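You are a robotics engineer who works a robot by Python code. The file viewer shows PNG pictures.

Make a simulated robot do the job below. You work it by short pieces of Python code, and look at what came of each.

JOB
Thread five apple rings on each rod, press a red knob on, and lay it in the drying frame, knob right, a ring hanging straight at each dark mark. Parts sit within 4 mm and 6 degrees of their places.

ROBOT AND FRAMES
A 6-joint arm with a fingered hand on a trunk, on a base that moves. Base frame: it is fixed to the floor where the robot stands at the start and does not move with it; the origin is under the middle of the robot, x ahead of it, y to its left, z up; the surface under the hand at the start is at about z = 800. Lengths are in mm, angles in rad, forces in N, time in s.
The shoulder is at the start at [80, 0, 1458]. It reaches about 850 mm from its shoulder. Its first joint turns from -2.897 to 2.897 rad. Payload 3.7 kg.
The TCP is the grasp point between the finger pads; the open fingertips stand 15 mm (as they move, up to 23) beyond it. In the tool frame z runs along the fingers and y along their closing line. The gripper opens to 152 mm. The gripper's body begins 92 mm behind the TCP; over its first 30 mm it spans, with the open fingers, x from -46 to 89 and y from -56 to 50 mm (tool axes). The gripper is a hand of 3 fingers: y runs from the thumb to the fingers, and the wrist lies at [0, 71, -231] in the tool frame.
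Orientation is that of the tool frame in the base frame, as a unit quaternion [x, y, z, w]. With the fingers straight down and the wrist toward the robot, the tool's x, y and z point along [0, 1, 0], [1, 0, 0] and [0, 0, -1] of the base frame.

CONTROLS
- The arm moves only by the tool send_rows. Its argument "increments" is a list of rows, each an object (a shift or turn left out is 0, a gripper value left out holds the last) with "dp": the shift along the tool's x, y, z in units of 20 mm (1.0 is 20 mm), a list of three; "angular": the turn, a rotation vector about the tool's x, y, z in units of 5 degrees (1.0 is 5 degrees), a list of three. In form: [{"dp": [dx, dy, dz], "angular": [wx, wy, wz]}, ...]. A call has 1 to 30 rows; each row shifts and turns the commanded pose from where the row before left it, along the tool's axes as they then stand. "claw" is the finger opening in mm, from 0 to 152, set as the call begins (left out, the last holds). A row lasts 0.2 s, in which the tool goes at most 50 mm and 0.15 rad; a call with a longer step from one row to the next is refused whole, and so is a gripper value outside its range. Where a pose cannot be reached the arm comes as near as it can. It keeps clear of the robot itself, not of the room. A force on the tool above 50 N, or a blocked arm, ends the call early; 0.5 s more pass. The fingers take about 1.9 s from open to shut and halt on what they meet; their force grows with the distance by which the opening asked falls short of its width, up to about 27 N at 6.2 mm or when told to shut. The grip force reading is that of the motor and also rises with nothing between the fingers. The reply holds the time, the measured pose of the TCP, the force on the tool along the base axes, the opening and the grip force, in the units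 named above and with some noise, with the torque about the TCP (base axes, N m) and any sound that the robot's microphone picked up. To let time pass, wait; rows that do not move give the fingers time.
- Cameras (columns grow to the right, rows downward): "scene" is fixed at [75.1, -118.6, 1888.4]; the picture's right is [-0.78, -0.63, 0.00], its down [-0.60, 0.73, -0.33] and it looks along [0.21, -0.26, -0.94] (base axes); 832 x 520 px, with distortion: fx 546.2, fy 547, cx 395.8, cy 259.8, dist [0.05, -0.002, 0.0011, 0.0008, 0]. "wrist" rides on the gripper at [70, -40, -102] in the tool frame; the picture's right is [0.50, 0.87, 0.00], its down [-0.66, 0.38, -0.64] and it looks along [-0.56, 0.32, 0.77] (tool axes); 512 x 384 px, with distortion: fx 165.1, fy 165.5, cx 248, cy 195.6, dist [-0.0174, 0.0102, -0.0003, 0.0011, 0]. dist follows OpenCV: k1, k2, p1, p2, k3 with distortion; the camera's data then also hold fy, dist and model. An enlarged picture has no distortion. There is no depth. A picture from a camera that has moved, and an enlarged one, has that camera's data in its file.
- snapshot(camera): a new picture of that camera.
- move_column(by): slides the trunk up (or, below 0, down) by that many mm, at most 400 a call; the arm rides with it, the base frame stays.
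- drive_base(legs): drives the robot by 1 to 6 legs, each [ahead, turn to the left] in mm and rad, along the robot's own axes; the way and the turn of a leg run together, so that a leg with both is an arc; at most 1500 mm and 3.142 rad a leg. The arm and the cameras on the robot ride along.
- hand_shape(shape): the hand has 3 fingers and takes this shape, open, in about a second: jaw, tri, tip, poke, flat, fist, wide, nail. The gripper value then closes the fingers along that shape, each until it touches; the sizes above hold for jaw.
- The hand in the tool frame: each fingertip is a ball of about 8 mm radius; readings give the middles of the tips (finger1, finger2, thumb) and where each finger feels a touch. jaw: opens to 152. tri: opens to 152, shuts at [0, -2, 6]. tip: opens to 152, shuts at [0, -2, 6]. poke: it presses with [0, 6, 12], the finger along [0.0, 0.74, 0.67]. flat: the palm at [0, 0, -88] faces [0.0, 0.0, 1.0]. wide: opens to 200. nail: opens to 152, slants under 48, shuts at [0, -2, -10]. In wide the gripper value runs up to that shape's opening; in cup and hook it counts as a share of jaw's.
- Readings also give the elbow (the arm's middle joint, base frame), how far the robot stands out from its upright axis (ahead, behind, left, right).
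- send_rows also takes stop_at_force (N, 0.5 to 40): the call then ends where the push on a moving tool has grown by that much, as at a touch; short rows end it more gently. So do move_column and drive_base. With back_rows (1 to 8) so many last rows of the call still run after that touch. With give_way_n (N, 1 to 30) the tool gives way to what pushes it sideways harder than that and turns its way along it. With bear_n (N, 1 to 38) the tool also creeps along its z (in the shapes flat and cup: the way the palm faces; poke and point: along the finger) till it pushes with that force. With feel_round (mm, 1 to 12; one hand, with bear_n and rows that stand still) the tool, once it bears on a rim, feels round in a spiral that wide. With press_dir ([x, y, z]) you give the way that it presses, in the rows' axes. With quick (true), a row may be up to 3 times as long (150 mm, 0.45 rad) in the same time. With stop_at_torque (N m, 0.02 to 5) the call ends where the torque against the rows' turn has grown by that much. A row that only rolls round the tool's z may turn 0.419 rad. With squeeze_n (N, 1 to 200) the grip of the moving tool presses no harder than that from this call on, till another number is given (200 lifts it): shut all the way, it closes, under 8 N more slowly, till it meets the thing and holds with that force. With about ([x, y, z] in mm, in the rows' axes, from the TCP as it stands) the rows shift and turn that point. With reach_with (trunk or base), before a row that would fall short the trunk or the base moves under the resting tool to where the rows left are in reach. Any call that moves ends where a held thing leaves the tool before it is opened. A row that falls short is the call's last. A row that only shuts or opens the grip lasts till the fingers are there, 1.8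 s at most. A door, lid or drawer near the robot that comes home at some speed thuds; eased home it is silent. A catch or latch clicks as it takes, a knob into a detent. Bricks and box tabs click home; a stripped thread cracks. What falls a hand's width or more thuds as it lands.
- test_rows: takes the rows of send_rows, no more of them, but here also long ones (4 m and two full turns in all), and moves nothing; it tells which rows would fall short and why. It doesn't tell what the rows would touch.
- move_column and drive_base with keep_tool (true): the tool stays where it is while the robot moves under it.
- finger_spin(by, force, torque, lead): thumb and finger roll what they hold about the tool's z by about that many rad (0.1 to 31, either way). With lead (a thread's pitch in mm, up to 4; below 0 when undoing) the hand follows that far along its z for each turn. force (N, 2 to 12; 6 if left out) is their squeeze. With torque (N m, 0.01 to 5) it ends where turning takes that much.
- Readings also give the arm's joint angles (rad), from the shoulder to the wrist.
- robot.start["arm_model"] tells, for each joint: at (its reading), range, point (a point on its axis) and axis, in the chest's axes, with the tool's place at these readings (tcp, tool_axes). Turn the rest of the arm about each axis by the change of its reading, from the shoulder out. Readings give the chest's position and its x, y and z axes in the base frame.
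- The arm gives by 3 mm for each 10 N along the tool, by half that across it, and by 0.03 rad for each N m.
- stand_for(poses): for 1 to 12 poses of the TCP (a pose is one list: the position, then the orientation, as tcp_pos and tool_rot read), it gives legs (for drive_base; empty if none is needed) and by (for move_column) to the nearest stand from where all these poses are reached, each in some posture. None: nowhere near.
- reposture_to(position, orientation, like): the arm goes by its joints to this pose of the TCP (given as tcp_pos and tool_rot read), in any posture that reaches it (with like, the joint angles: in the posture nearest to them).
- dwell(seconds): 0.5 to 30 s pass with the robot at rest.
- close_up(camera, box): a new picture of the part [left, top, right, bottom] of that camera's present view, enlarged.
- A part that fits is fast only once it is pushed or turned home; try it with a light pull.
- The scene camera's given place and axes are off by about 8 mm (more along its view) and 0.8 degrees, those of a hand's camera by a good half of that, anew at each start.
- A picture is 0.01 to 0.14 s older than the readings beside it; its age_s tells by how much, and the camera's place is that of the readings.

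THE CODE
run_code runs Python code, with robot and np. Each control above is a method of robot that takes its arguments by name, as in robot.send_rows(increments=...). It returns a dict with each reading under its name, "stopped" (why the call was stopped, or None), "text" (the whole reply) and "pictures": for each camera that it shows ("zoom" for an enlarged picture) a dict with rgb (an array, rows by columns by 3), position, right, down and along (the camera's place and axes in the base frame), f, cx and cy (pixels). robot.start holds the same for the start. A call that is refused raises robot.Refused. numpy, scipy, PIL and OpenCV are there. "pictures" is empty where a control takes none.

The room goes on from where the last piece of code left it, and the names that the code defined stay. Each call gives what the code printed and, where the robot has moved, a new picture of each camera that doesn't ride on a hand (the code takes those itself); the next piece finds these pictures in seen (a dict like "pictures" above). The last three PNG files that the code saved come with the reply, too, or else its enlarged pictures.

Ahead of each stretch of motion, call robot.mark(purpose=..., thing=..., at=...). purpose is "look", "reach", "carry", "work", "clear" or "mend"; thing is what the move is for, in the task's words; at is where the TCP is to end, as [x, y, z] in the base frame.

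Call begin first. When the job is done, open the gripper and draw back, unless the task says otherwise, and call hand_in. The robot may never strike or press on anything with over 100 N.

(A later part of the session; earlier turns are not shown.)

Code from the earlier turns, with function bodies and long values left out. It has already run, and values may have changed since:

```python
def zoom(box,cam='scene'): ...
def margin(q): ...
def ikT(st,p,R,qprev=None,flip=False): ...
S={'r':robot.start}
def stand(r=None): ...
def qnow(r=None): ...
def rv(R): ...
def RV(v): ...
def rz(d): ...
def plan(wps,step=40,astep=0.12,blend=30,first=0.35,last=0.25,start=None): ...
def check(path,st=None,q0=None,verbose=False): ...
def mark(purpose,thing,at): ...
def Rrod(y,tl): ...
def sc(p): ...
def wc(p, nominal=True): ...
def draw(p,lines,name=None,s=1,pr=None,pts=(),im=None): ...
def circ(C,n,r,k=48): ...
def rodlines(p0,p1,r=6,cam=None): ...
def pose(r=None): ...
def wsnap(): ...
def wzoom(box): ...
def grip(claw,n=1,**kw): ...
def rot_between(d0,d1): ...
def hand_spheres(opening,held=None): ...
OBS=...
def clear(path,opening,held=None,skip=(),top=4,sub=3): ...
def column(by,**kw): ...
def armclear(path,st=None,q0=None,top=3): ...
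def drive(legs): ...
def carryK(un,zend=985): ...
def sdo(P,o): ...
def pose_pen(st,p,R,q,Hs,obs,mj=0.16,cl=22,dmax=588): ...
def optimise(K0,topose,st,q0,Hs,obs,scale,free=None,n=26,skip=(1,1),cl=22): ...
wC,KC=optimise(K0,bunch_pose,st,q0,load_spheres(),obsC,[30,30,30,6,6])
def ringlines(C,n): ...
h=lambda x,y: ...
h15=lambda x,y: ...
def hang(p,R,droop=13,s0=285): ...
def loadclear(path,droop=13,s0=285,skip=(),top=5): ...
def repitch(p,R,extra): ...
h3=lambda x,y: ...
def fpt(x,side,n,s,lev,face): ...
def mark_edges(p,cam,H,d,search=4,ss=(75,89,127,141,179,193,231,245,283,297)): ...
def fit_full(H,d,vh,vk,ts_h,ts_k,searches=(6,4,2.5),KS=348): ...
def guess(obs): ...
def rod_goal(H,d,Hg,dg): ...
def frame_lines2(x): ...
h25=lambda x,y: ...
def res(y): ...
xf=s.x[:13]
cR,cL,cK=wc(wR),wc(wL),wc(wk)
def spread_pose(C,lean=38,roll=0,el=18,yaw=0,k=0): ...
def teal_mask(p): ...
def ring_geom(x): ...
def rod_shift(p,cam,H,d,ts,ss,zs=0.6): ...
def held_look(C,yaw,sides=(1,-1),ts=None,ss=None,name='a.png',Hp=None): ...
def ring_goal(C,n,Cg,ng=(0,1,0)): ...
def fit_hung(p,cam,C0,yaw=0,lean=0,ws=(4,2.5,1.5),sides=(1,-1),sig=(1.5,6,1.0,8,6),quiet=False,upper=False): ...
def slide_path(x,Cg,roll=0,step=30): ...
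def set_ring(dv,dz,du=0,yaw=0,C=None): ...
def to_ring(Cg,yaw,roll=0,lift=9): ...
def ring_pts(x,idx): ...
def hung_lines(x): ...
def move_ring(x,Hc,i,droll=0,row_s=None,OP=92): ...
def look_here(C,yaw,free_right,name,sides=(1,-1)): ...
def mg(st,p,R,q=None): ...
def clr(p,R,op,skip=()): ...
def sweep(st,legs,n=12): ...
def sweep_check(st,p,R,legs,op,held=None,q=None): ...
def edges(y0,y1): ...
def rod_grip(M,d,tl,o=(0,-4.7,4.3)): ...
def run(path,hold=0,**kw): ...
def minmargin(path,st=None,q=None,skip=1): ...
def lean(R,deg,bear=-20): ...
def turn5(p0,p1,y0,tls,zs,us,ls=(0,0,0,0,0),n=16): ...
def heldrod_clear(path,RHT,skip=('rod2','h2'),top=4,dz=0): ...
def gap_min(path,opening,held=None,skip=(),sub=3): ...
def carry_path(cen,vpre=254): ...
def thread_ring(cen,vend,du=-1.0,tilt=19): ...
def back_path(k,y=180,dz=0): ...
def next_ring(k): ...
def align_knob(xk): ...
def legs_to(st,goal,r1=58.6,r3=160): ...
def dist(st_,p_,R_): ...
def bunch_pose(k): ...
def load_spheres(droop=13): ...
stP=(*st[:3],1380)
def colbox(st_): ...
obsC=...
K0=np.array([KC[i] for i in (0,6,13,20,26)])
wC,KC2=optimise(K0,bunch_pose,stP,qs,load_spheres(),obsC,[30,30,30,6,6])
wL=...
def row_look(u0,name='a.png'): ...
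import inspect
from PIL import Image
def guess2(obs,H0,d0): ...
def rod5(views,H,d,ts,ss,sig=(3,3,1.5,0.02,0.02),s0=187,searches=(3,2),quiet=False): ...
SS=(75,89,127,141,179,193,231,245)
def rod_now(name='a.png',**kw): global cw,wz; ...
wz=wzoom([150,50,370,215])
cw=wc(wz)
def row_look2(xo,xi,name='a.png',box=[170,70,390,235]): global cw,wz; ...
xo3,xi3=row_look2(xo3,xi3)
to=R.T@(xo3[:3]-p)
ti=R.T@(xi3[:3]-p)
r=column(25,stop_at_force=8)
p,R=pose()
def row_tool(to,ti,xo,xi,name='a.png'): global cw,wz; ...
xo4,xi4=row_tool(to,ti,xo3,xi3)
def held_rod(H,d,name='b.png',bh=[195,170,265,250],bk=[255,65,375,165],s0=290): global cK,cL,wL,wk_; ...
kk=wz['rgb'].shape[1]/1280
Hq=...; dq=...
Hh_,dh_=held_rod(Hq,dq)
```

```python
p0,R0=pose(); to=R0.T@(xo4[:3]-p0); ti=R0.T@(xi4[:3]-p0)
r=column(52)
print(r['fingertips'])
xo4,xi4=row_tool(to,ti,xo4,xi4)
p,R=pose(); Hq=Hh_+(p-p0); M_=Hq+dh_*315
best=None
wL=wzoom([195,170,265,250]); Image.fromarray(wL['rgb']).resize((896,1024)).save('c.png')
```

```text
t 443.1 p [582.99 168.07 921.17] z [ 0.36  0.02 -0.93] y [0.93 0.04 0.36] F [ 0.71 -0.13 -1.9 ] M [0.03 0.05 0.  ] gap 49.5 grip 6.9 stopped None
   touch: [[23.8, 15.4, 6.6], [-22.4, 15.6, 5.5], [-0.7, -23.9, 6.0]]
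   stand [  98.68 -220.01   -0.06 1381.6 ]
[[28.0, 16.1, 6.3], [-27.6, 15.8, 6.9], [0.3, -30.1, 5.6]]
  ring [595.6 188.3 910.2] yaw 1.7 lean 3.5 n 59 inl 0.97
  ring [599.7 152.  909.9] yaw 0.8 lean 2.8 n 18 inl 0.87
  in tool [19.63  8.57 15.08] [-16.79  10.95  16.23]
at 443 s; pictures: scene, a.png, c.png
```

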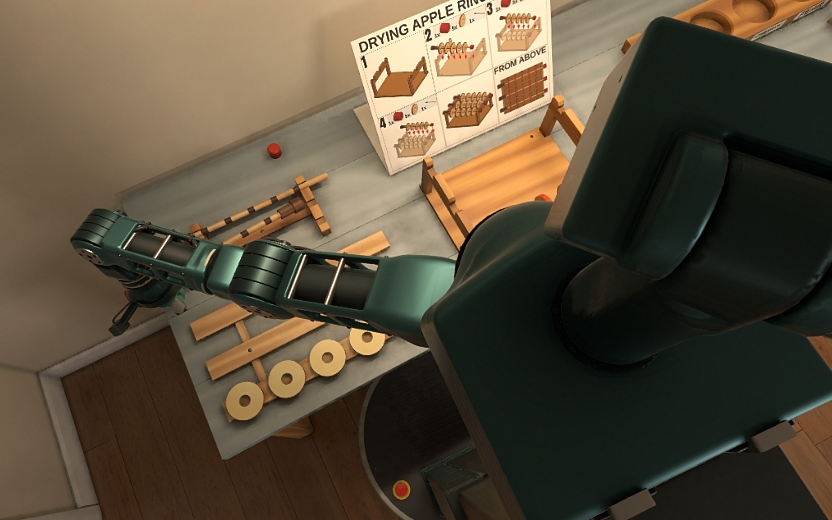

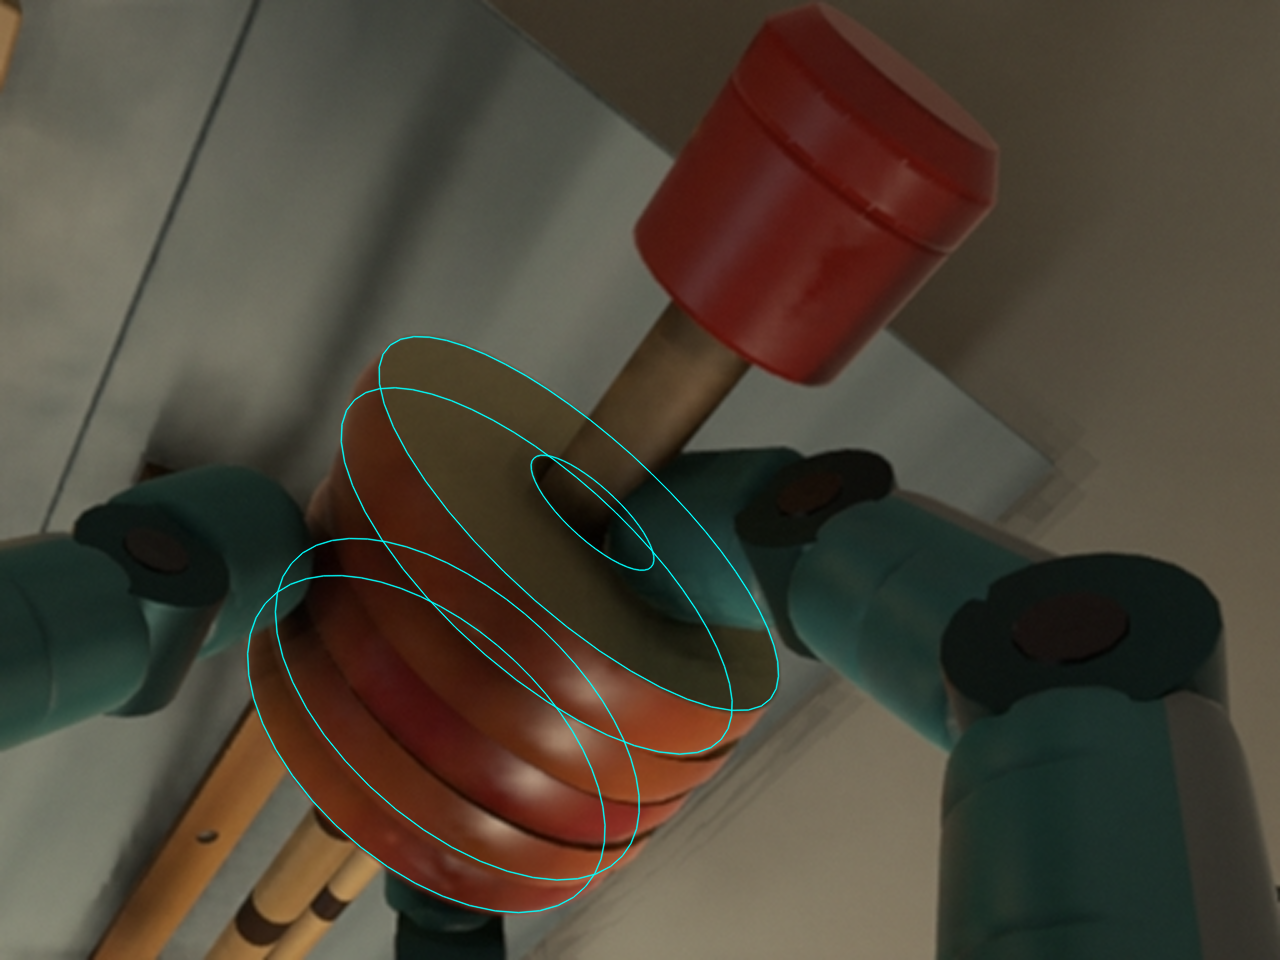

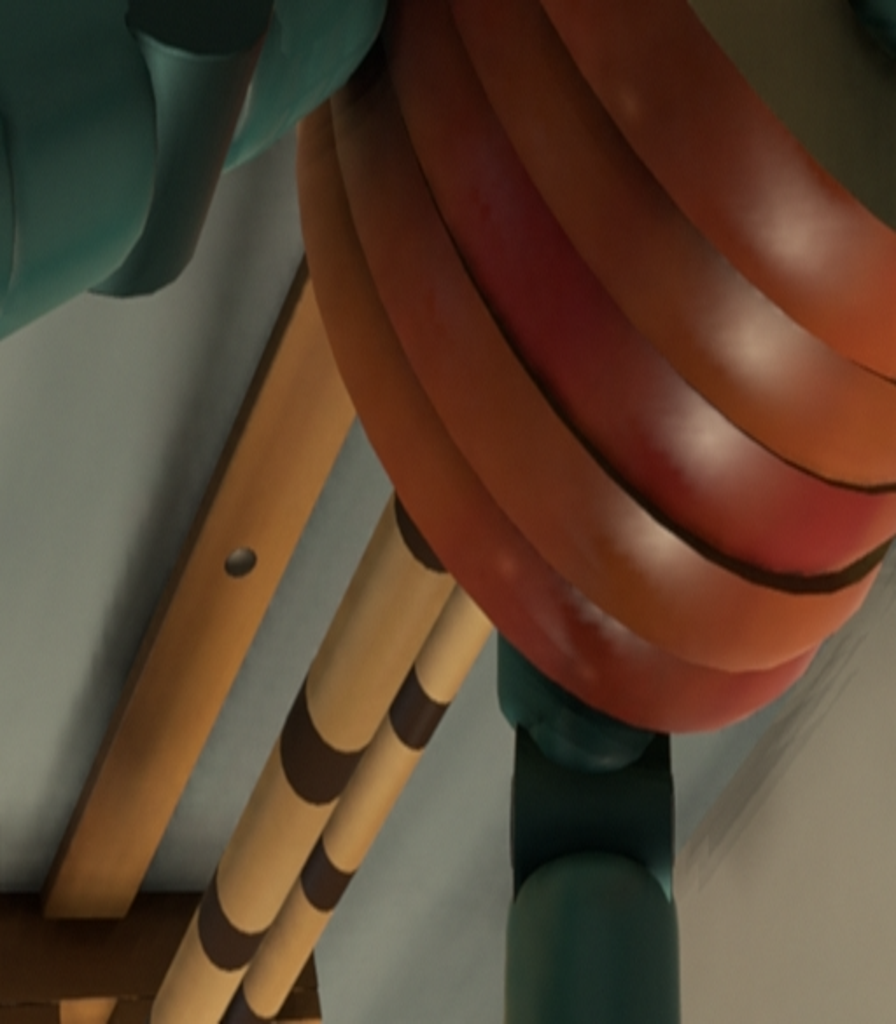

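```python
Hq,dq=guess2([(cw,np.array([264,920])*kk,186),(cw,np.array([342,815])*kk,238),(cw,np.array([725,305])*kk,349)],[635,-119,860],[0,1,0.13])
Hh_,dh_=held_rod(Hq,dq)
p,R=pose(); HT=R.T@(Hh_-p); DT=R.T@dh_
print(Hh_,dh_, np.degrees(qnow()))
```

```text
guess [ 643.57 -111.48  859.18   -0.2     0.2 ] [-0.1 -0.1  0.1  0.1 -0.  -0. ]
  n 50 20 11 101 inl 0.74 H [ 634.81 -113.84  866.62] d [-0.13  0.98  0.14] knob -5.4
  n 46 17 18 101 inl 0.73 H [ 638.62 -118.67  862.36] d [-0.14  0.98  0.15] knob 0.8
  n 50 20 23 101 inl 0.74 H [ 638.8  -118.93  862.21] d [-0.14  0.98  0.15] knob 1.1
  in tool: H [-289.2   20.3   69.9] d [ 0.98 -0.04 -0.17] s at x=0 293.8 pitch 8.5 skew -8.2
[ 638.8  -118.93  862.21] [-0.14  0.98  0.15] [ -48.87   52.31   36.78   13.29 -102.9    44.18]
at 443 s; pictures: b.png
```

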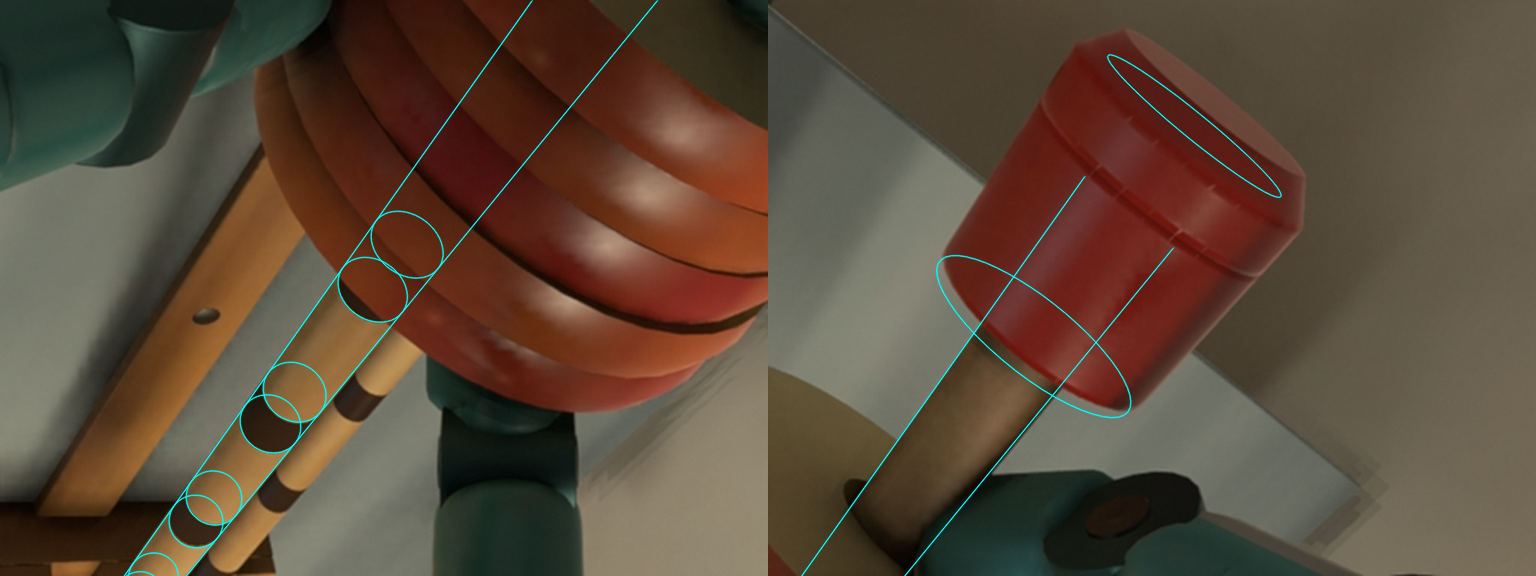

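```python
BC=np.array([0,9.8,15.6])
def bunch_pose(k):
    R0=Rrod(0,k[4]); R=rz(k[3])@rot_between(R0@DT,np.array([0,1.,0]))@R0; return k[:3]-R@BC,R
def load_spheres(droop=None):
    Hs=[[*(HT+DT*t),16 if (t<60 or t>340) else 10] for t in np.linspace(0,368,18)]+[[t,BC[1],BC[2],37] for t in (-10,10)]
    return np.vstack([hand_spheres(50),Hs])
st=stand(); print(st,stP)
for tl in (0,8,15,21):
    pe,Re=bunch_pose([456.6,-627.3,976,-180,tl]); q=ikT(st,pe,Re,np.radians([50,14,108,32,-95,135])); print(tl,pe,dist(st,pe,Re),np.degrees(q).round(),margin(q).round(2),Re.T@[0,0,-1])
    pe,Re=bunch_pose([456.6,-627.3,929,-180,tl]); q=ikT(st,pe,Re,np.radians([50,14,108,32,-95,135])); print('   ',np.degrees(q).round(),margin(q).round(2),clr(pe,Re,58))
print(K0); print(np.round(KC) if 'KC' in globals() else None)
print([ (np.round(x[0]).tolist()) for x in wC])
```

```text
(np.float64(98.68223607368417), np.float64(-220.01071856502276), np.float64(-0.06442518619412069), np.float64(1381.5999999999997)) (np.float64(97.02876720069884), np.float64(-220.72208393251586), np.float64(-0.06451431109218911), 1380)
0 [ 466.34 -630.36  991.34] 518 [ 60.  39.  77.  39. -99. 134.] 0.28 [ 0.17 -0.    0.99]
    [ 60.  37.  71.  39. -92. 129.] 0.4 (-7, 'railR')
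8 [ 468.38 -630.36  989.83] 532 [  57.   42.   72.   32. -100.  136.] 0.25 [ 0.16 -0.14  0.98]
    [ 57.  40.  65.  31. -93. 131.] 0.38 (-7, 'railR')
15 [ 469.97 -630.36  988.3 ] 546 [  54.   45.   66.   25. -101.  136.] 0.25 [ 0.15 -0.26  0.95]
    [ 54.  44.  59.  25. -93. 133.] 0.38 (-7, 'railR')
21 [ 471.19 -630.36  986.83] 561 [  51.   48.   59.   20. -100.  137.] 0.26 [ 0.14 -0.36  0.92]
    [ 51.  47.  51.  19. -92. 134.] 0.41 (-7, 'railR')
[[ 597.    163.    893.      1.     36.  ]
 [ 572.12   66.07  937.15  -62.02   27.13]
 [ 544.99 -110.62  984.47 -131.24    7.19]
 [ 531.97 -384.84 1001.76 -178.66  -10.99]
 [ 456.6  -617.    976.   -180.      0.  ]]
[[ 595.  162.  901.    2.   36.]
 [ 591.  148.  904.   -8.   35.]
 [ 587.  133.  908.  -19.   34.]
 [ 583.  118.  912.  -30.   32.]
 [ 579.  102.  916.  -41.   31.]
 [ 576.   85.  920.  -51.   29.]
 [ 572.   66.  925.  -62.   27.]
 [ 569.   46.  931.  -73.   25.]
 [ 565.   25.  936.  -83.   22.]
 [ 561.    2.  943.  -93.   20.]
 [ 558.  -23.  949. -103.   17.]
 [ 554.  -50.  957. -113.   14.]
 [ 550.  -79.  964. -122.   10.]
 [ 545. -111.  972. -131.    7.]
 [ 540. -144.  981. -140.    4.]
 [ 535. -179.  989. -148.    1.]
 [ 531. -217.  995. -155.   -2.]
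 [ 526. -257.  999. -162.   -5.]
 [ 523. -299.  998. -168.   -7.]
 [ 518. -342.  995. -174.   -9.]
 [ 512. -385.  990. -179.  -11.]
 [ 501. -427.  985. -182.  -12.]
 [ 485. -467.  981. -184.  -12.]
 [ 462. -504.  980. -184.  -10.]
 [ 434. -539.  981. -184.   -8.]
 [ 403. -573.  982. -182.   -6.]
 [ 370. -606.  985. -180.   -3.]]
[[565.0, 165.0, 906.0], [563.0, 148.0, 910.0], [562.0, 131.0, 913.0], [562.0, 113.0, 917.0], [563.0, 95.0, 921.0], [565.0, 76.0, 925.0], [568.0, 57.0, 930.0], [571.0, 38.0, 935.0], [576.0, 18.0, 940.0], [580.0, -4.0, 947.0], [583.0, -27.0, 953.0], [586.0, -53.0, 961.0], [587.0, -81.0, 969.0], [586.0, -112.0, 977.0], [583.0, -146.0, 987.0], [579.0, -182.0, 996.0], [573.0, -220.0, 1005.0], [566.0, -259.0, 1013.0], [558.0, -299.0, 1020.0], [549.0, -340.0, 1025.0], [539.0, -380.0, 1027.0], [529.0, -421.0, 1027.0], [519.0, -461.0, 1025.0], [508.0, -502.0, 1022.0], [497.0, -542.0, 1017.0], [485.0, -582.0, 1011.0], [474.0, -623.0, 1005.0]]
at 443 s; pictures: none, as the robot has not moved
```

```python
p,R=pose(); C0=p+R@BC; print(C0)
K0=np.array([[*C0,8.2,21],[572,66,945,-58,20],[545,-110,985,-128,8],[528,-385,1000,-177,0],[456.6,-627.3,978,-180,10]],float)
wC,KC=optimise(K0,bunch_pose,st,qnow(),load_spheres(),obsC,[30,30,30,6,6],n=28)
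def blend_in(w,n=7):
    p,R=pose(); dR=rv(R@w[0][1].T); out=[]
    for i,(pp,RR) in enumerate(w):
        a=max(0,1-i/n); a=a*a*(3-2*a); Rn=RV(dR*a)@RR; out.append((pp+RR@BC-Rn@BC,Rn))
    return out
wC=blend_in(wC)
path=plan(wC[1:],step=30,astep=0.095,blend=5); check(path)
Hs=load_spheres(); best={}
for i,(pp,RR) in enumerate(path):
    P=pp+Hs[:,:3]@RR.T
    for n,o in list(OBS.items())+[('col',obsC[-1])]:
        if n in('work','wk','bunch'): continue
        dd=sdo(P,o)-Hs[:,3]; j=np.argmin(dd)
        if n not in best or dd[j]<best[n][0]: best[n]=(round(float(dd[j])),i,int(j))
print(sorted(best.items(),key=lambda x:x[1][0])[:9]); print(KC.round()[::2]); print(max(dist(st,*x) for x in path))
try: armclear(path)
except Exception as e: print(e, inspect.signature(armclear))
```

```text
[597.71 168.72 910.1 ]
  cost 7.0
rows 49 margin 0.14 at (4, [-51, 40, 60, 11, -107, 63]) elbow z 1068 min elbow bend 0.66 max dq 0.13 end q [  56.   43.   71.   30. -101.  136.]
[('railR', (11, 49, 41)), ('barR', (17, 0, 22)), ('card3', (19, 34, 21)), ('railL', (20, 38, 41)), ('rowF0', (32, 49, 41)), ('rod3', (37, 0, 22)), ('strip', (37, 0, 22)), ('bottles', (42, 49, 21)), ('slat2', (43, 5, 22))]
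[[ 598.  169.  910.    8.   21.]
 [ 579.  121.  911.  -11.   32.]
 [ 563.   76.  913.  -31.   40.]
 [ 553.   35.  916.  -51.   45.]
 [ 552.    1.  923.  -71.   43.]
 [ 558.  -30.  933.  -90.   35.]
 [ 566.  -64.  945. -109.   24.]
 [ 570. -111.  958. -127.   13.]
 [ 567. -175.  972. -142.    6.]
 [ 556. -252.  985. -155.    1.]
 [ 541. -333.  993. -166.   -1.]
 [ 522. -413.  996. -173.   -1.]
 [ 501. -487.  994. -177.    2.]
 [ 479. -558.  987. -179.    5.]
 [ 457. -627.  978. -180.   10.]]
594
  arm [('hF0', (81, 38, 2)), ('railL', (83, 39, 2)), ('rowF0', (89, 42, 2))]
at 443 s; pictures: none, as the robot has not moved
```

```python
pA=plan(wC[1:18],step=36,astep=0.115,blend=5,last=0.35); pB=plan(wC[18:],step=36,astep=0.115,blend=5,start=wC[17])
print(len(pA),len(pB)); q=check(pA); check(pB,q0=q)
mark('carry','rod with its five apple rings',wC[-1][0]-[0,0,48])
r=run(pA); print(r['fingertips'])
wz=wzoom([170,70,390,235]); Image.fromarray(wz['rgb']).save('b.png')
if not r['stopped'] and abs(r['finger_gap']-49.5)<2.5:
    r=run(pB,hold=2); print(r['fingertips'])
    ws=wsnap(); Image.fromarray(ws['rgb']).resize((1280,960),Image.LANCZOS).save('a.png')
```

```text
30 16
rows 29 margin 0.14 at (3, [-50, 42, 58, 12, -107, 59]) elbow z 1072 min elbow bend 0.66 max dq 0.13 end q [   4.   20.  113.   28. -103.  162.]
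rows 15 margin 0.16 at (9, [44, 26, 106, 35, -106, 153]) elbow z 1068 min elbow bend 1.23 max dq 0.13 end q [  56.   43.   71.   30. -101.  136.]
t 449.4 p [ 572.66 -209.32  993.71] z [-0.12  0.12 -0.98] y [-0.88 -0.47  0.05] F [ 0.24  0.21 -2.4 ] M [-0.03 -0.03 -0.03] gap 48.8 grip 7.0 stopped None
   touch: [[23.5, 15.2, 6.2], [-21.9, 16.1, 4.7], [-1.2, -23.1, 6.6]]
   err [-1.03  0.89  0.47] [-0.11  0.   -0.18]
[[28.0, 16.1, 6.3], [-27.6, 15.8, 6.9], [0.3, -30.1, 5.6]]
t 453.2 p [ 467.93 -630.08  992.04] z [-0.17  0.17 -0.97] y [-0.98  0.04  0.18] F [ 0.62  0.59 -2.3 ] M [-0.09 -0.05  0.  ] gap 50.1 grip 6.7 stopped None
   mean force: [-0.56, -0.03, -1.93] | touch: [[30.5, 11.5, 9.0], -, [-1.8, -21.7, 7.3]]
   err [-2.63  0.8   1.8 ] [-0.15  0.02 -0.07]
[[30.4, 17.8, 4.8], [-29.4, 17.2, 6.3], [0.2, -28.4, 4.7]]
at 454 s; pictures: scene, b.png, a.png
```

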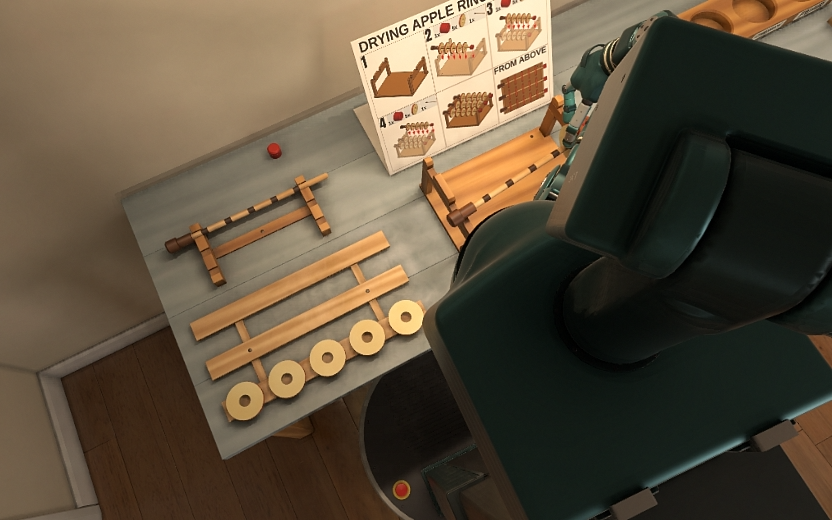

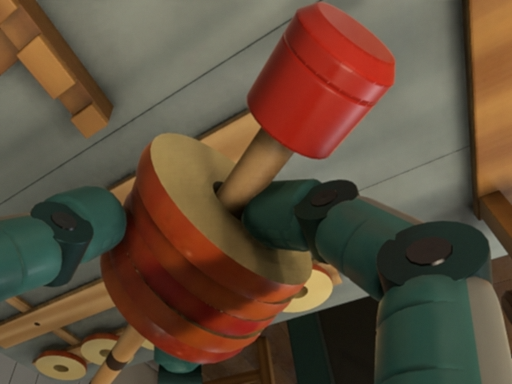

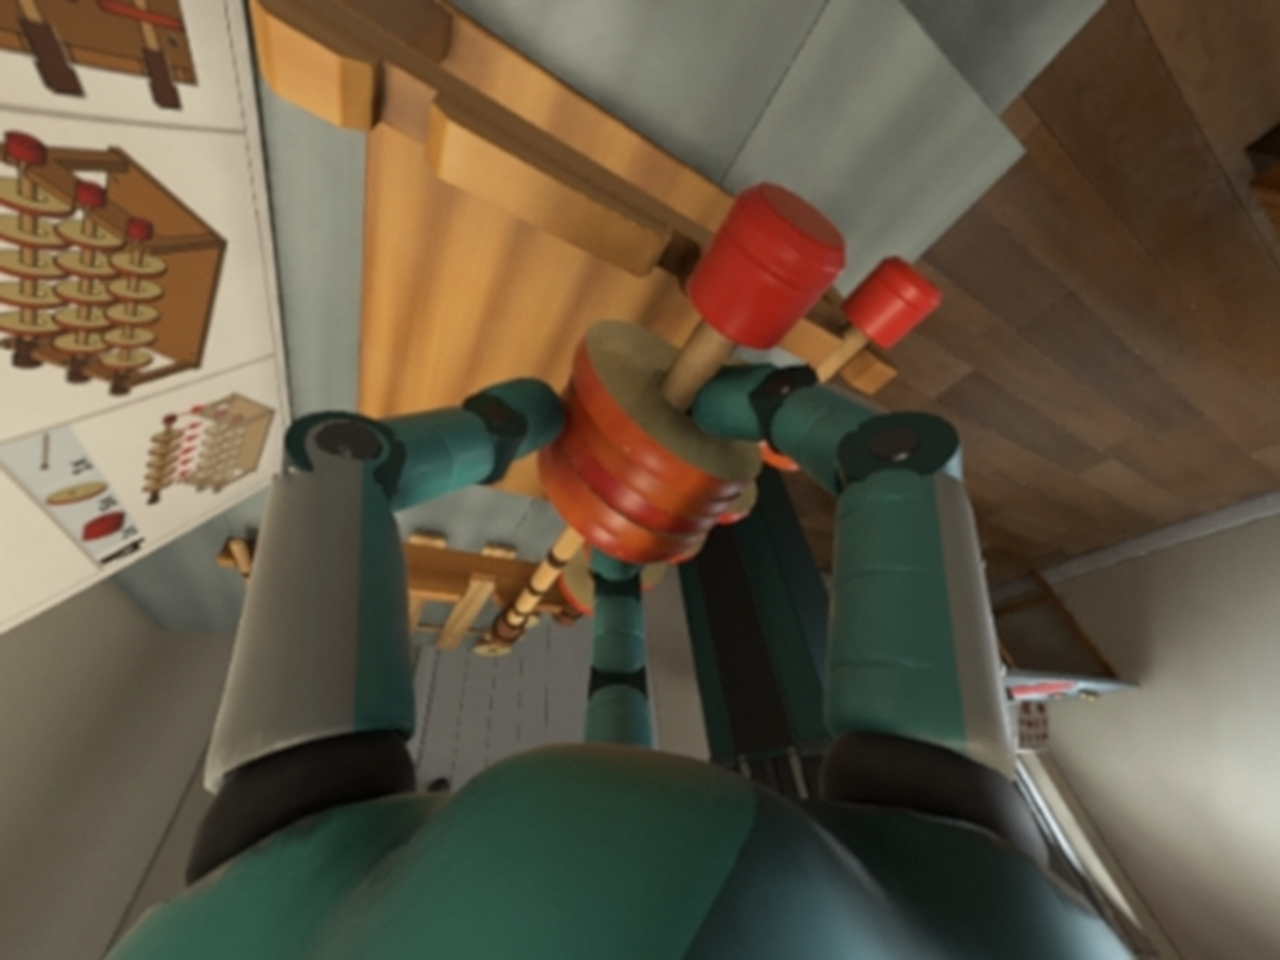

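```python
p,R=pose()
wR=wzoom([110,0,330,165]); cR=wc(wR)
Hh_,dh_=held_rod(p+R@HT,R@DT,bh=[185,190,260,270])
print(Hh_,dh_,Hh_+dh_*336)
draw(wR,frame_lines2(xf),'a.png',2.5)
xo4,xi4=row_tool(np.array([19.6,8.6,15]),np.array([-16.8,11,16.2]),[0,0,0,0,-6],[0,0,0,0,-6],'c.png')
print(xf)
```

```text
n 23 18 2 108 inl 0.71 H [ 450.31 -333.61  968.99] d [ 0.03 -1.    0.04] knob 0.2
  n 40 20 5 108 inl 0.65 H [ 450.27 -333.76  970.29] d [ 0.03 -1.    0.03] knob -0.0
  n 38 20 5 108 inl 0.66 H [ 450.11 -333.65  970.37] d [ 0.03 -1.    0.03] knob 0.1
  in tool: H [-287.2   26.6   73.8] d [ 0.98 -0.07 -0.2 ] s at x=0 294.2 pitch 1.9 skew 1.8
[ 450.11 -333.65  970.37] [ 0.03 -1.    0.03] [ 460.65 -669.31  981.22]
  ring [ 454.2 -645.1  979.3] yaw 2.5 lean -3.2 n 21 inl 0.92
  ring [ 455.  -610.4  981.4] yaw -0.1 lean -1.7 n 19 inl 0.92
  in tool [17.76 10.56 12.21] [-16.76  11.73  15.82]
[ 368.23   88.17 -663.16   13.53 -376.3    -0.08  936.41  919.87  915.33    4.99    6.92    6.79   10.96]
at 454 s; pictures: b.png, a.png, c.png
```

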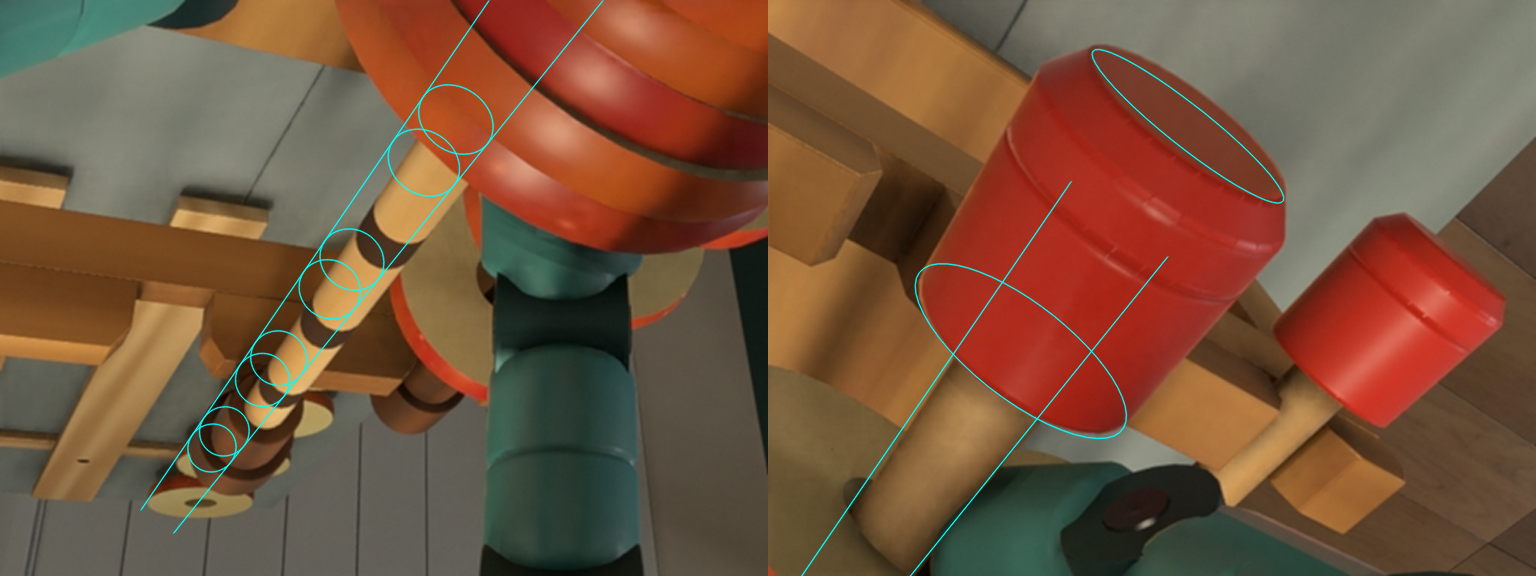

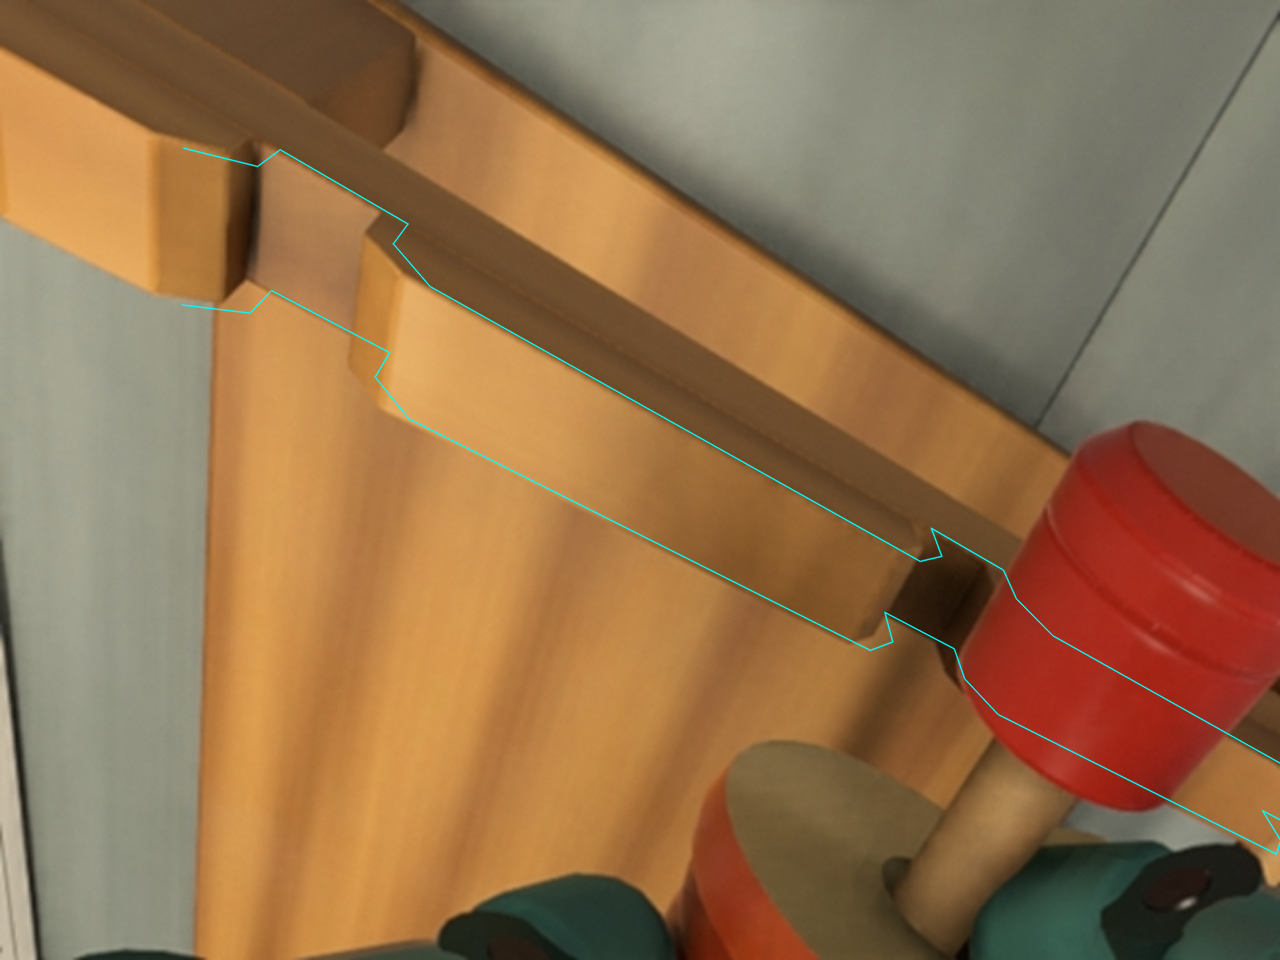

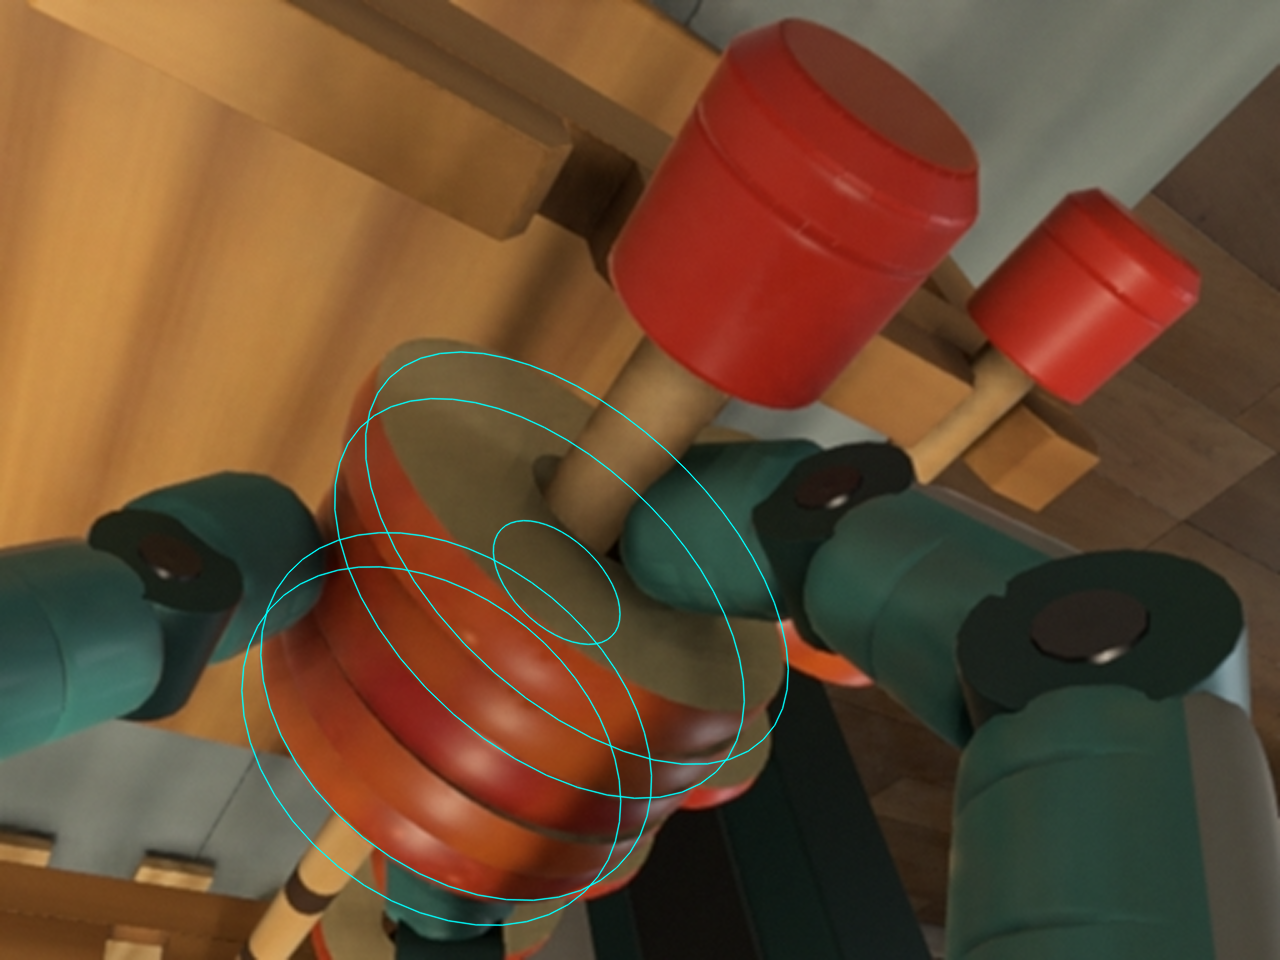

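```python
kL=1/1.5
Hq,dq=guess2([(cL,np.array([272,402])*kL,82),(cL,np.array([322,337])*kL,134),(cL,np.array([385,250])*kL,186),(cK,np.array([1022-768,352])*kL,349)],Hh_,dh_)
Hh_,dh_=held_rod(Hq,dq,bh=[185,190,260,270])
print(Hh_,dh_,Hh_+dh_*36,Hh_+dh_*336)
wl2=wzoom([150,195,250,270]); cl2=wc(wl2)
draw(wl2,frame_lines2(xf)+[circ([368.5,-333.4,925.5],[0,1,0],14),circ([368.5,-355.4,925.5],[0,1,0],14)],'a.png',2.5)
z=zoom([400,120,600,260]); cz=sc(z); draw(z,frame_lines2(xf)+rodlines(Hh_,Hh_+dh_*364,6,cz)+[circ(Hh_,dh_,14)],'c.png',1.6)
print(pose(S['r'])[0],pose()[0])
```

```text
guess [ 432.74 -334.44  957.13    0.08    0.07] [ 1.3  0.6 -0.8  0.1 -0.8 -0.9  0.2  0.2]
  n 58 20 0 109 inl 0.83 H [ 429.54 -335.83  948.75] d [ 0.09 -0.99  0.09] knob -0.0
  n 55 20 30 109 inl 0.88 H [ 429.73 -335.83  949.11] d [ 0.09 -0.99  0.09] knob -0.0
  n 55 20 30 109 inl 0.88 H [ 429.73 -335.82  949.12] d [ 0.09 -0.99  0.09] knob -0.0
  in tool: H [-280.3   42.7   97.5] d [ 0.96 -0.11 -0.27] s at x=0 292.7 pitch 5.0 skew 4.9
[ 429.73 -335.82  949.12] [ 0.09 -0.99  0.09] [ 432.82 -371.55  952.26] [ 458.56 -669.29  978.42]
[ 465.99 -629.7   992.7 ] [ 467.93 -630.08  992.04]
at 454 s; pictures: b.png, a.png, c.png
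```

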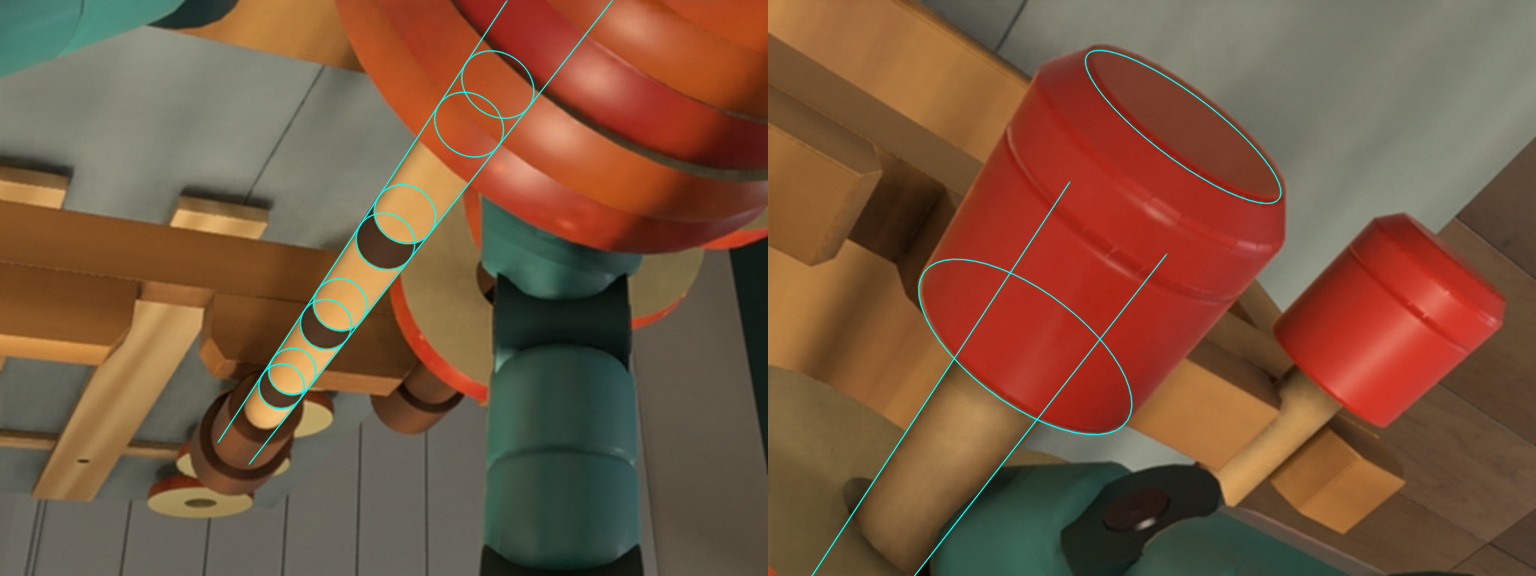

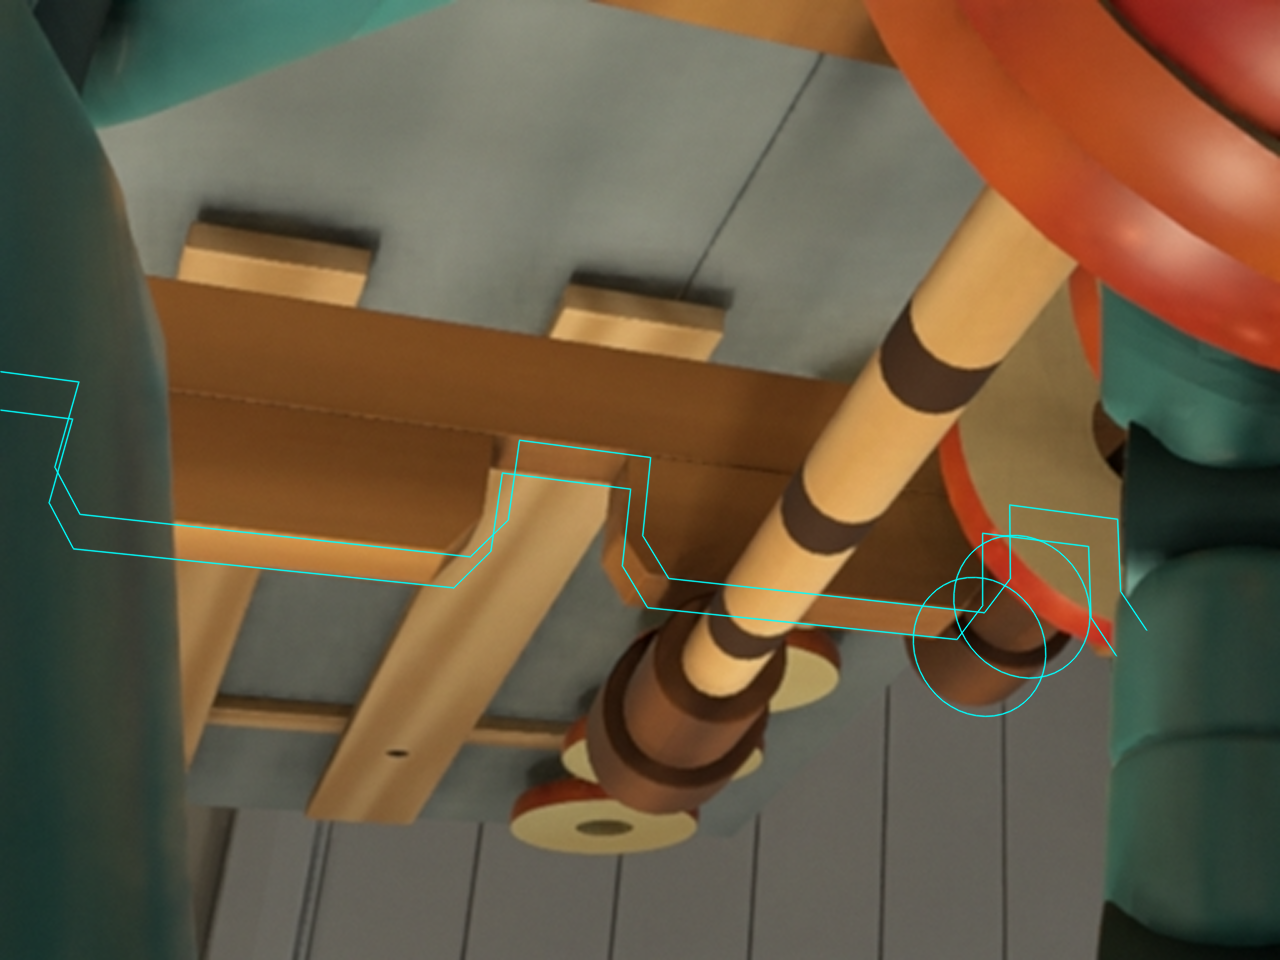

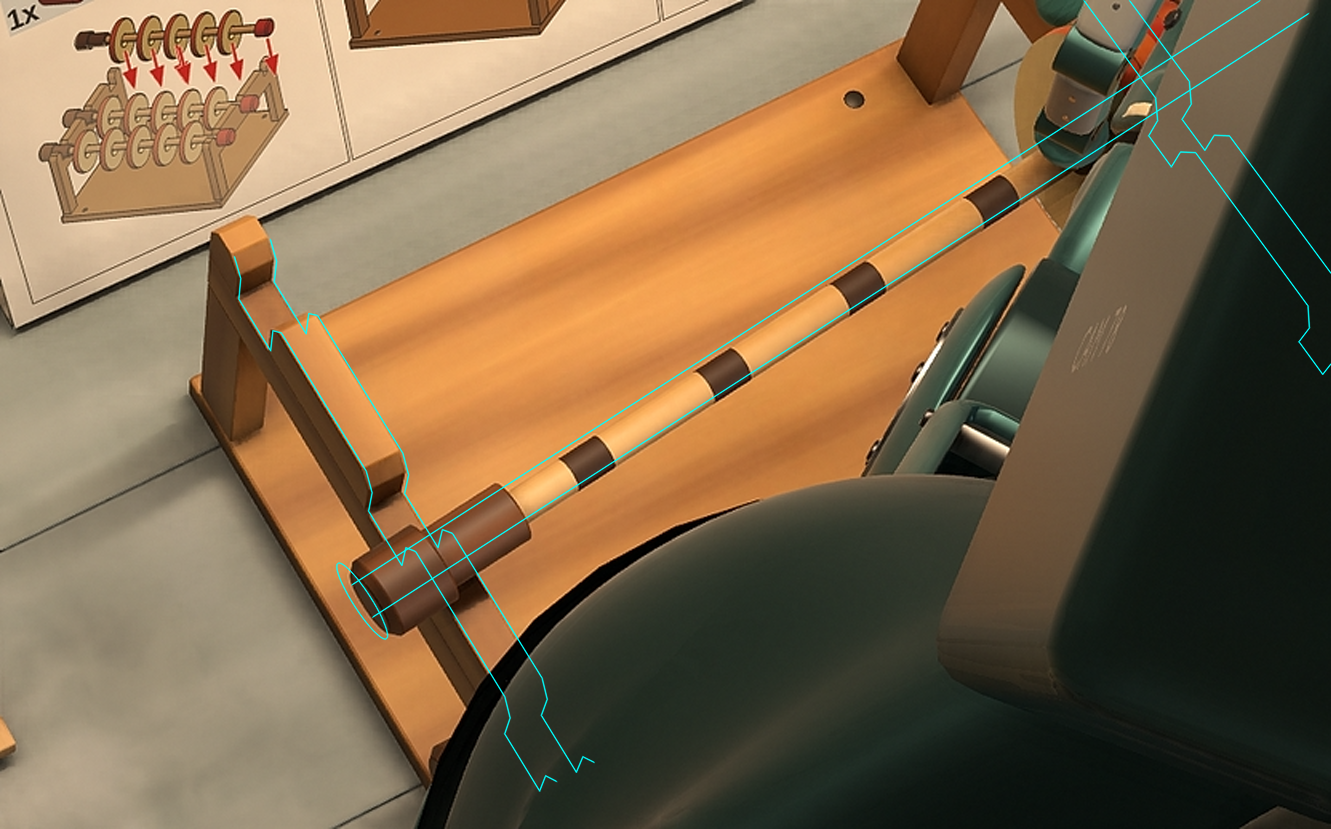

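```python
print([l for l in S['r']['text'].split('\n') if 'sound' in l or 'heard' in l])
UO=456.6+3.2
w1=rod_goal(Hh_,dh_,[UO-6,-333.5,963],[0.018,-1,0.035]); w2=rod_goal(Hh_,dh_,[UO,-332.5,953],[0,-1,-0.003])
path=plan([w1,w2],step=10,astep=0.04,blend=4); check(path); clear(path,50,skip=('work','wk','bunch'))
p0,R0=pose(); HT=R0.T@(Hh_-p0); DT=R0.T@dh_
r=run(path,hold=2,stop_at_force=4); print(r['fingertips'])
p,R=pose()
Hh_,dh_=held_rod(p+R@HT,R@DT,bh=[185,190,260,270])
print(Hh_,dh_,Hh_+dh_*36,Hh_+dh_*336)
wR=wzoom([110,0,330,165]); cR=wc(wR); draw(wR,frame_lines2(xf),'a.png',2.2)
wl2=wzoom([150,195,250,270]); cl2=wc(wl2); draw(wl2,frame_lines2(xf),'c.png',2.2)
```

```text
[]
rows 7 margin 0.25 at (1, [56, 43, 71, 30, -101, 137]) elbow z 1154 min elbow bend 1.05 max dq 0.04 end q [ 57.  45.  60.  31. -95. 138.]
  clear [('railR', (15.0, 6, 0)), ('bottles', (26.2, 6, 21)), ('rowF0', (52.7, 6, 0)), ('knobF0', (66.1, 6, 1))]
t 456.1 p [ 471.98 -631.53  969.22] z [-0.15  0.27 -0.95] y [-0.98  0.11  0.19] F [ 0.73  0.32 -0.7 ] M [-0.   -0.02 -0.03] gap 45.8 grip 0.0 stopped None
   mean force: [0.07, -0.12, -0.76]
   err [-1.34  0.26  0.46] [ 0.1   0.06 -0.03]
[[24.0, 13.9, 4.6], [-28.1, 15.9, 5.6], [0.4, -31.2, 6.5]]
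  n 51 14 7 118 inl 0.24 H [ 460.63 -332.21  953.71] d [-0.01 -1.   -0.02] knob -0.0
  n 50 16 4 118 inl 0.28 H [ 461.41 -331.25  955.09] d [-0.02 -1.   -0.04] knob 0.1
  n 48 15 3 118 inl 0.26 H [ 461.45 -331.46  955.23] d [-0.02 -1.   -0.04] knob -0.0
  in tool: H [-281.9   41.2   96. ] d [ 0.97 -0.1  -0.23] s at x=0 291.1 pitch -2.2 skew -1.2
[ 461.45 -331.46  955.23] [-0.02 -1.   -0.04] [ 460.7  -367.42  953.83] [ 454.47 -667.13  942.18]
at 458 s; pictures: scene, b.png, a.png, c.png
```

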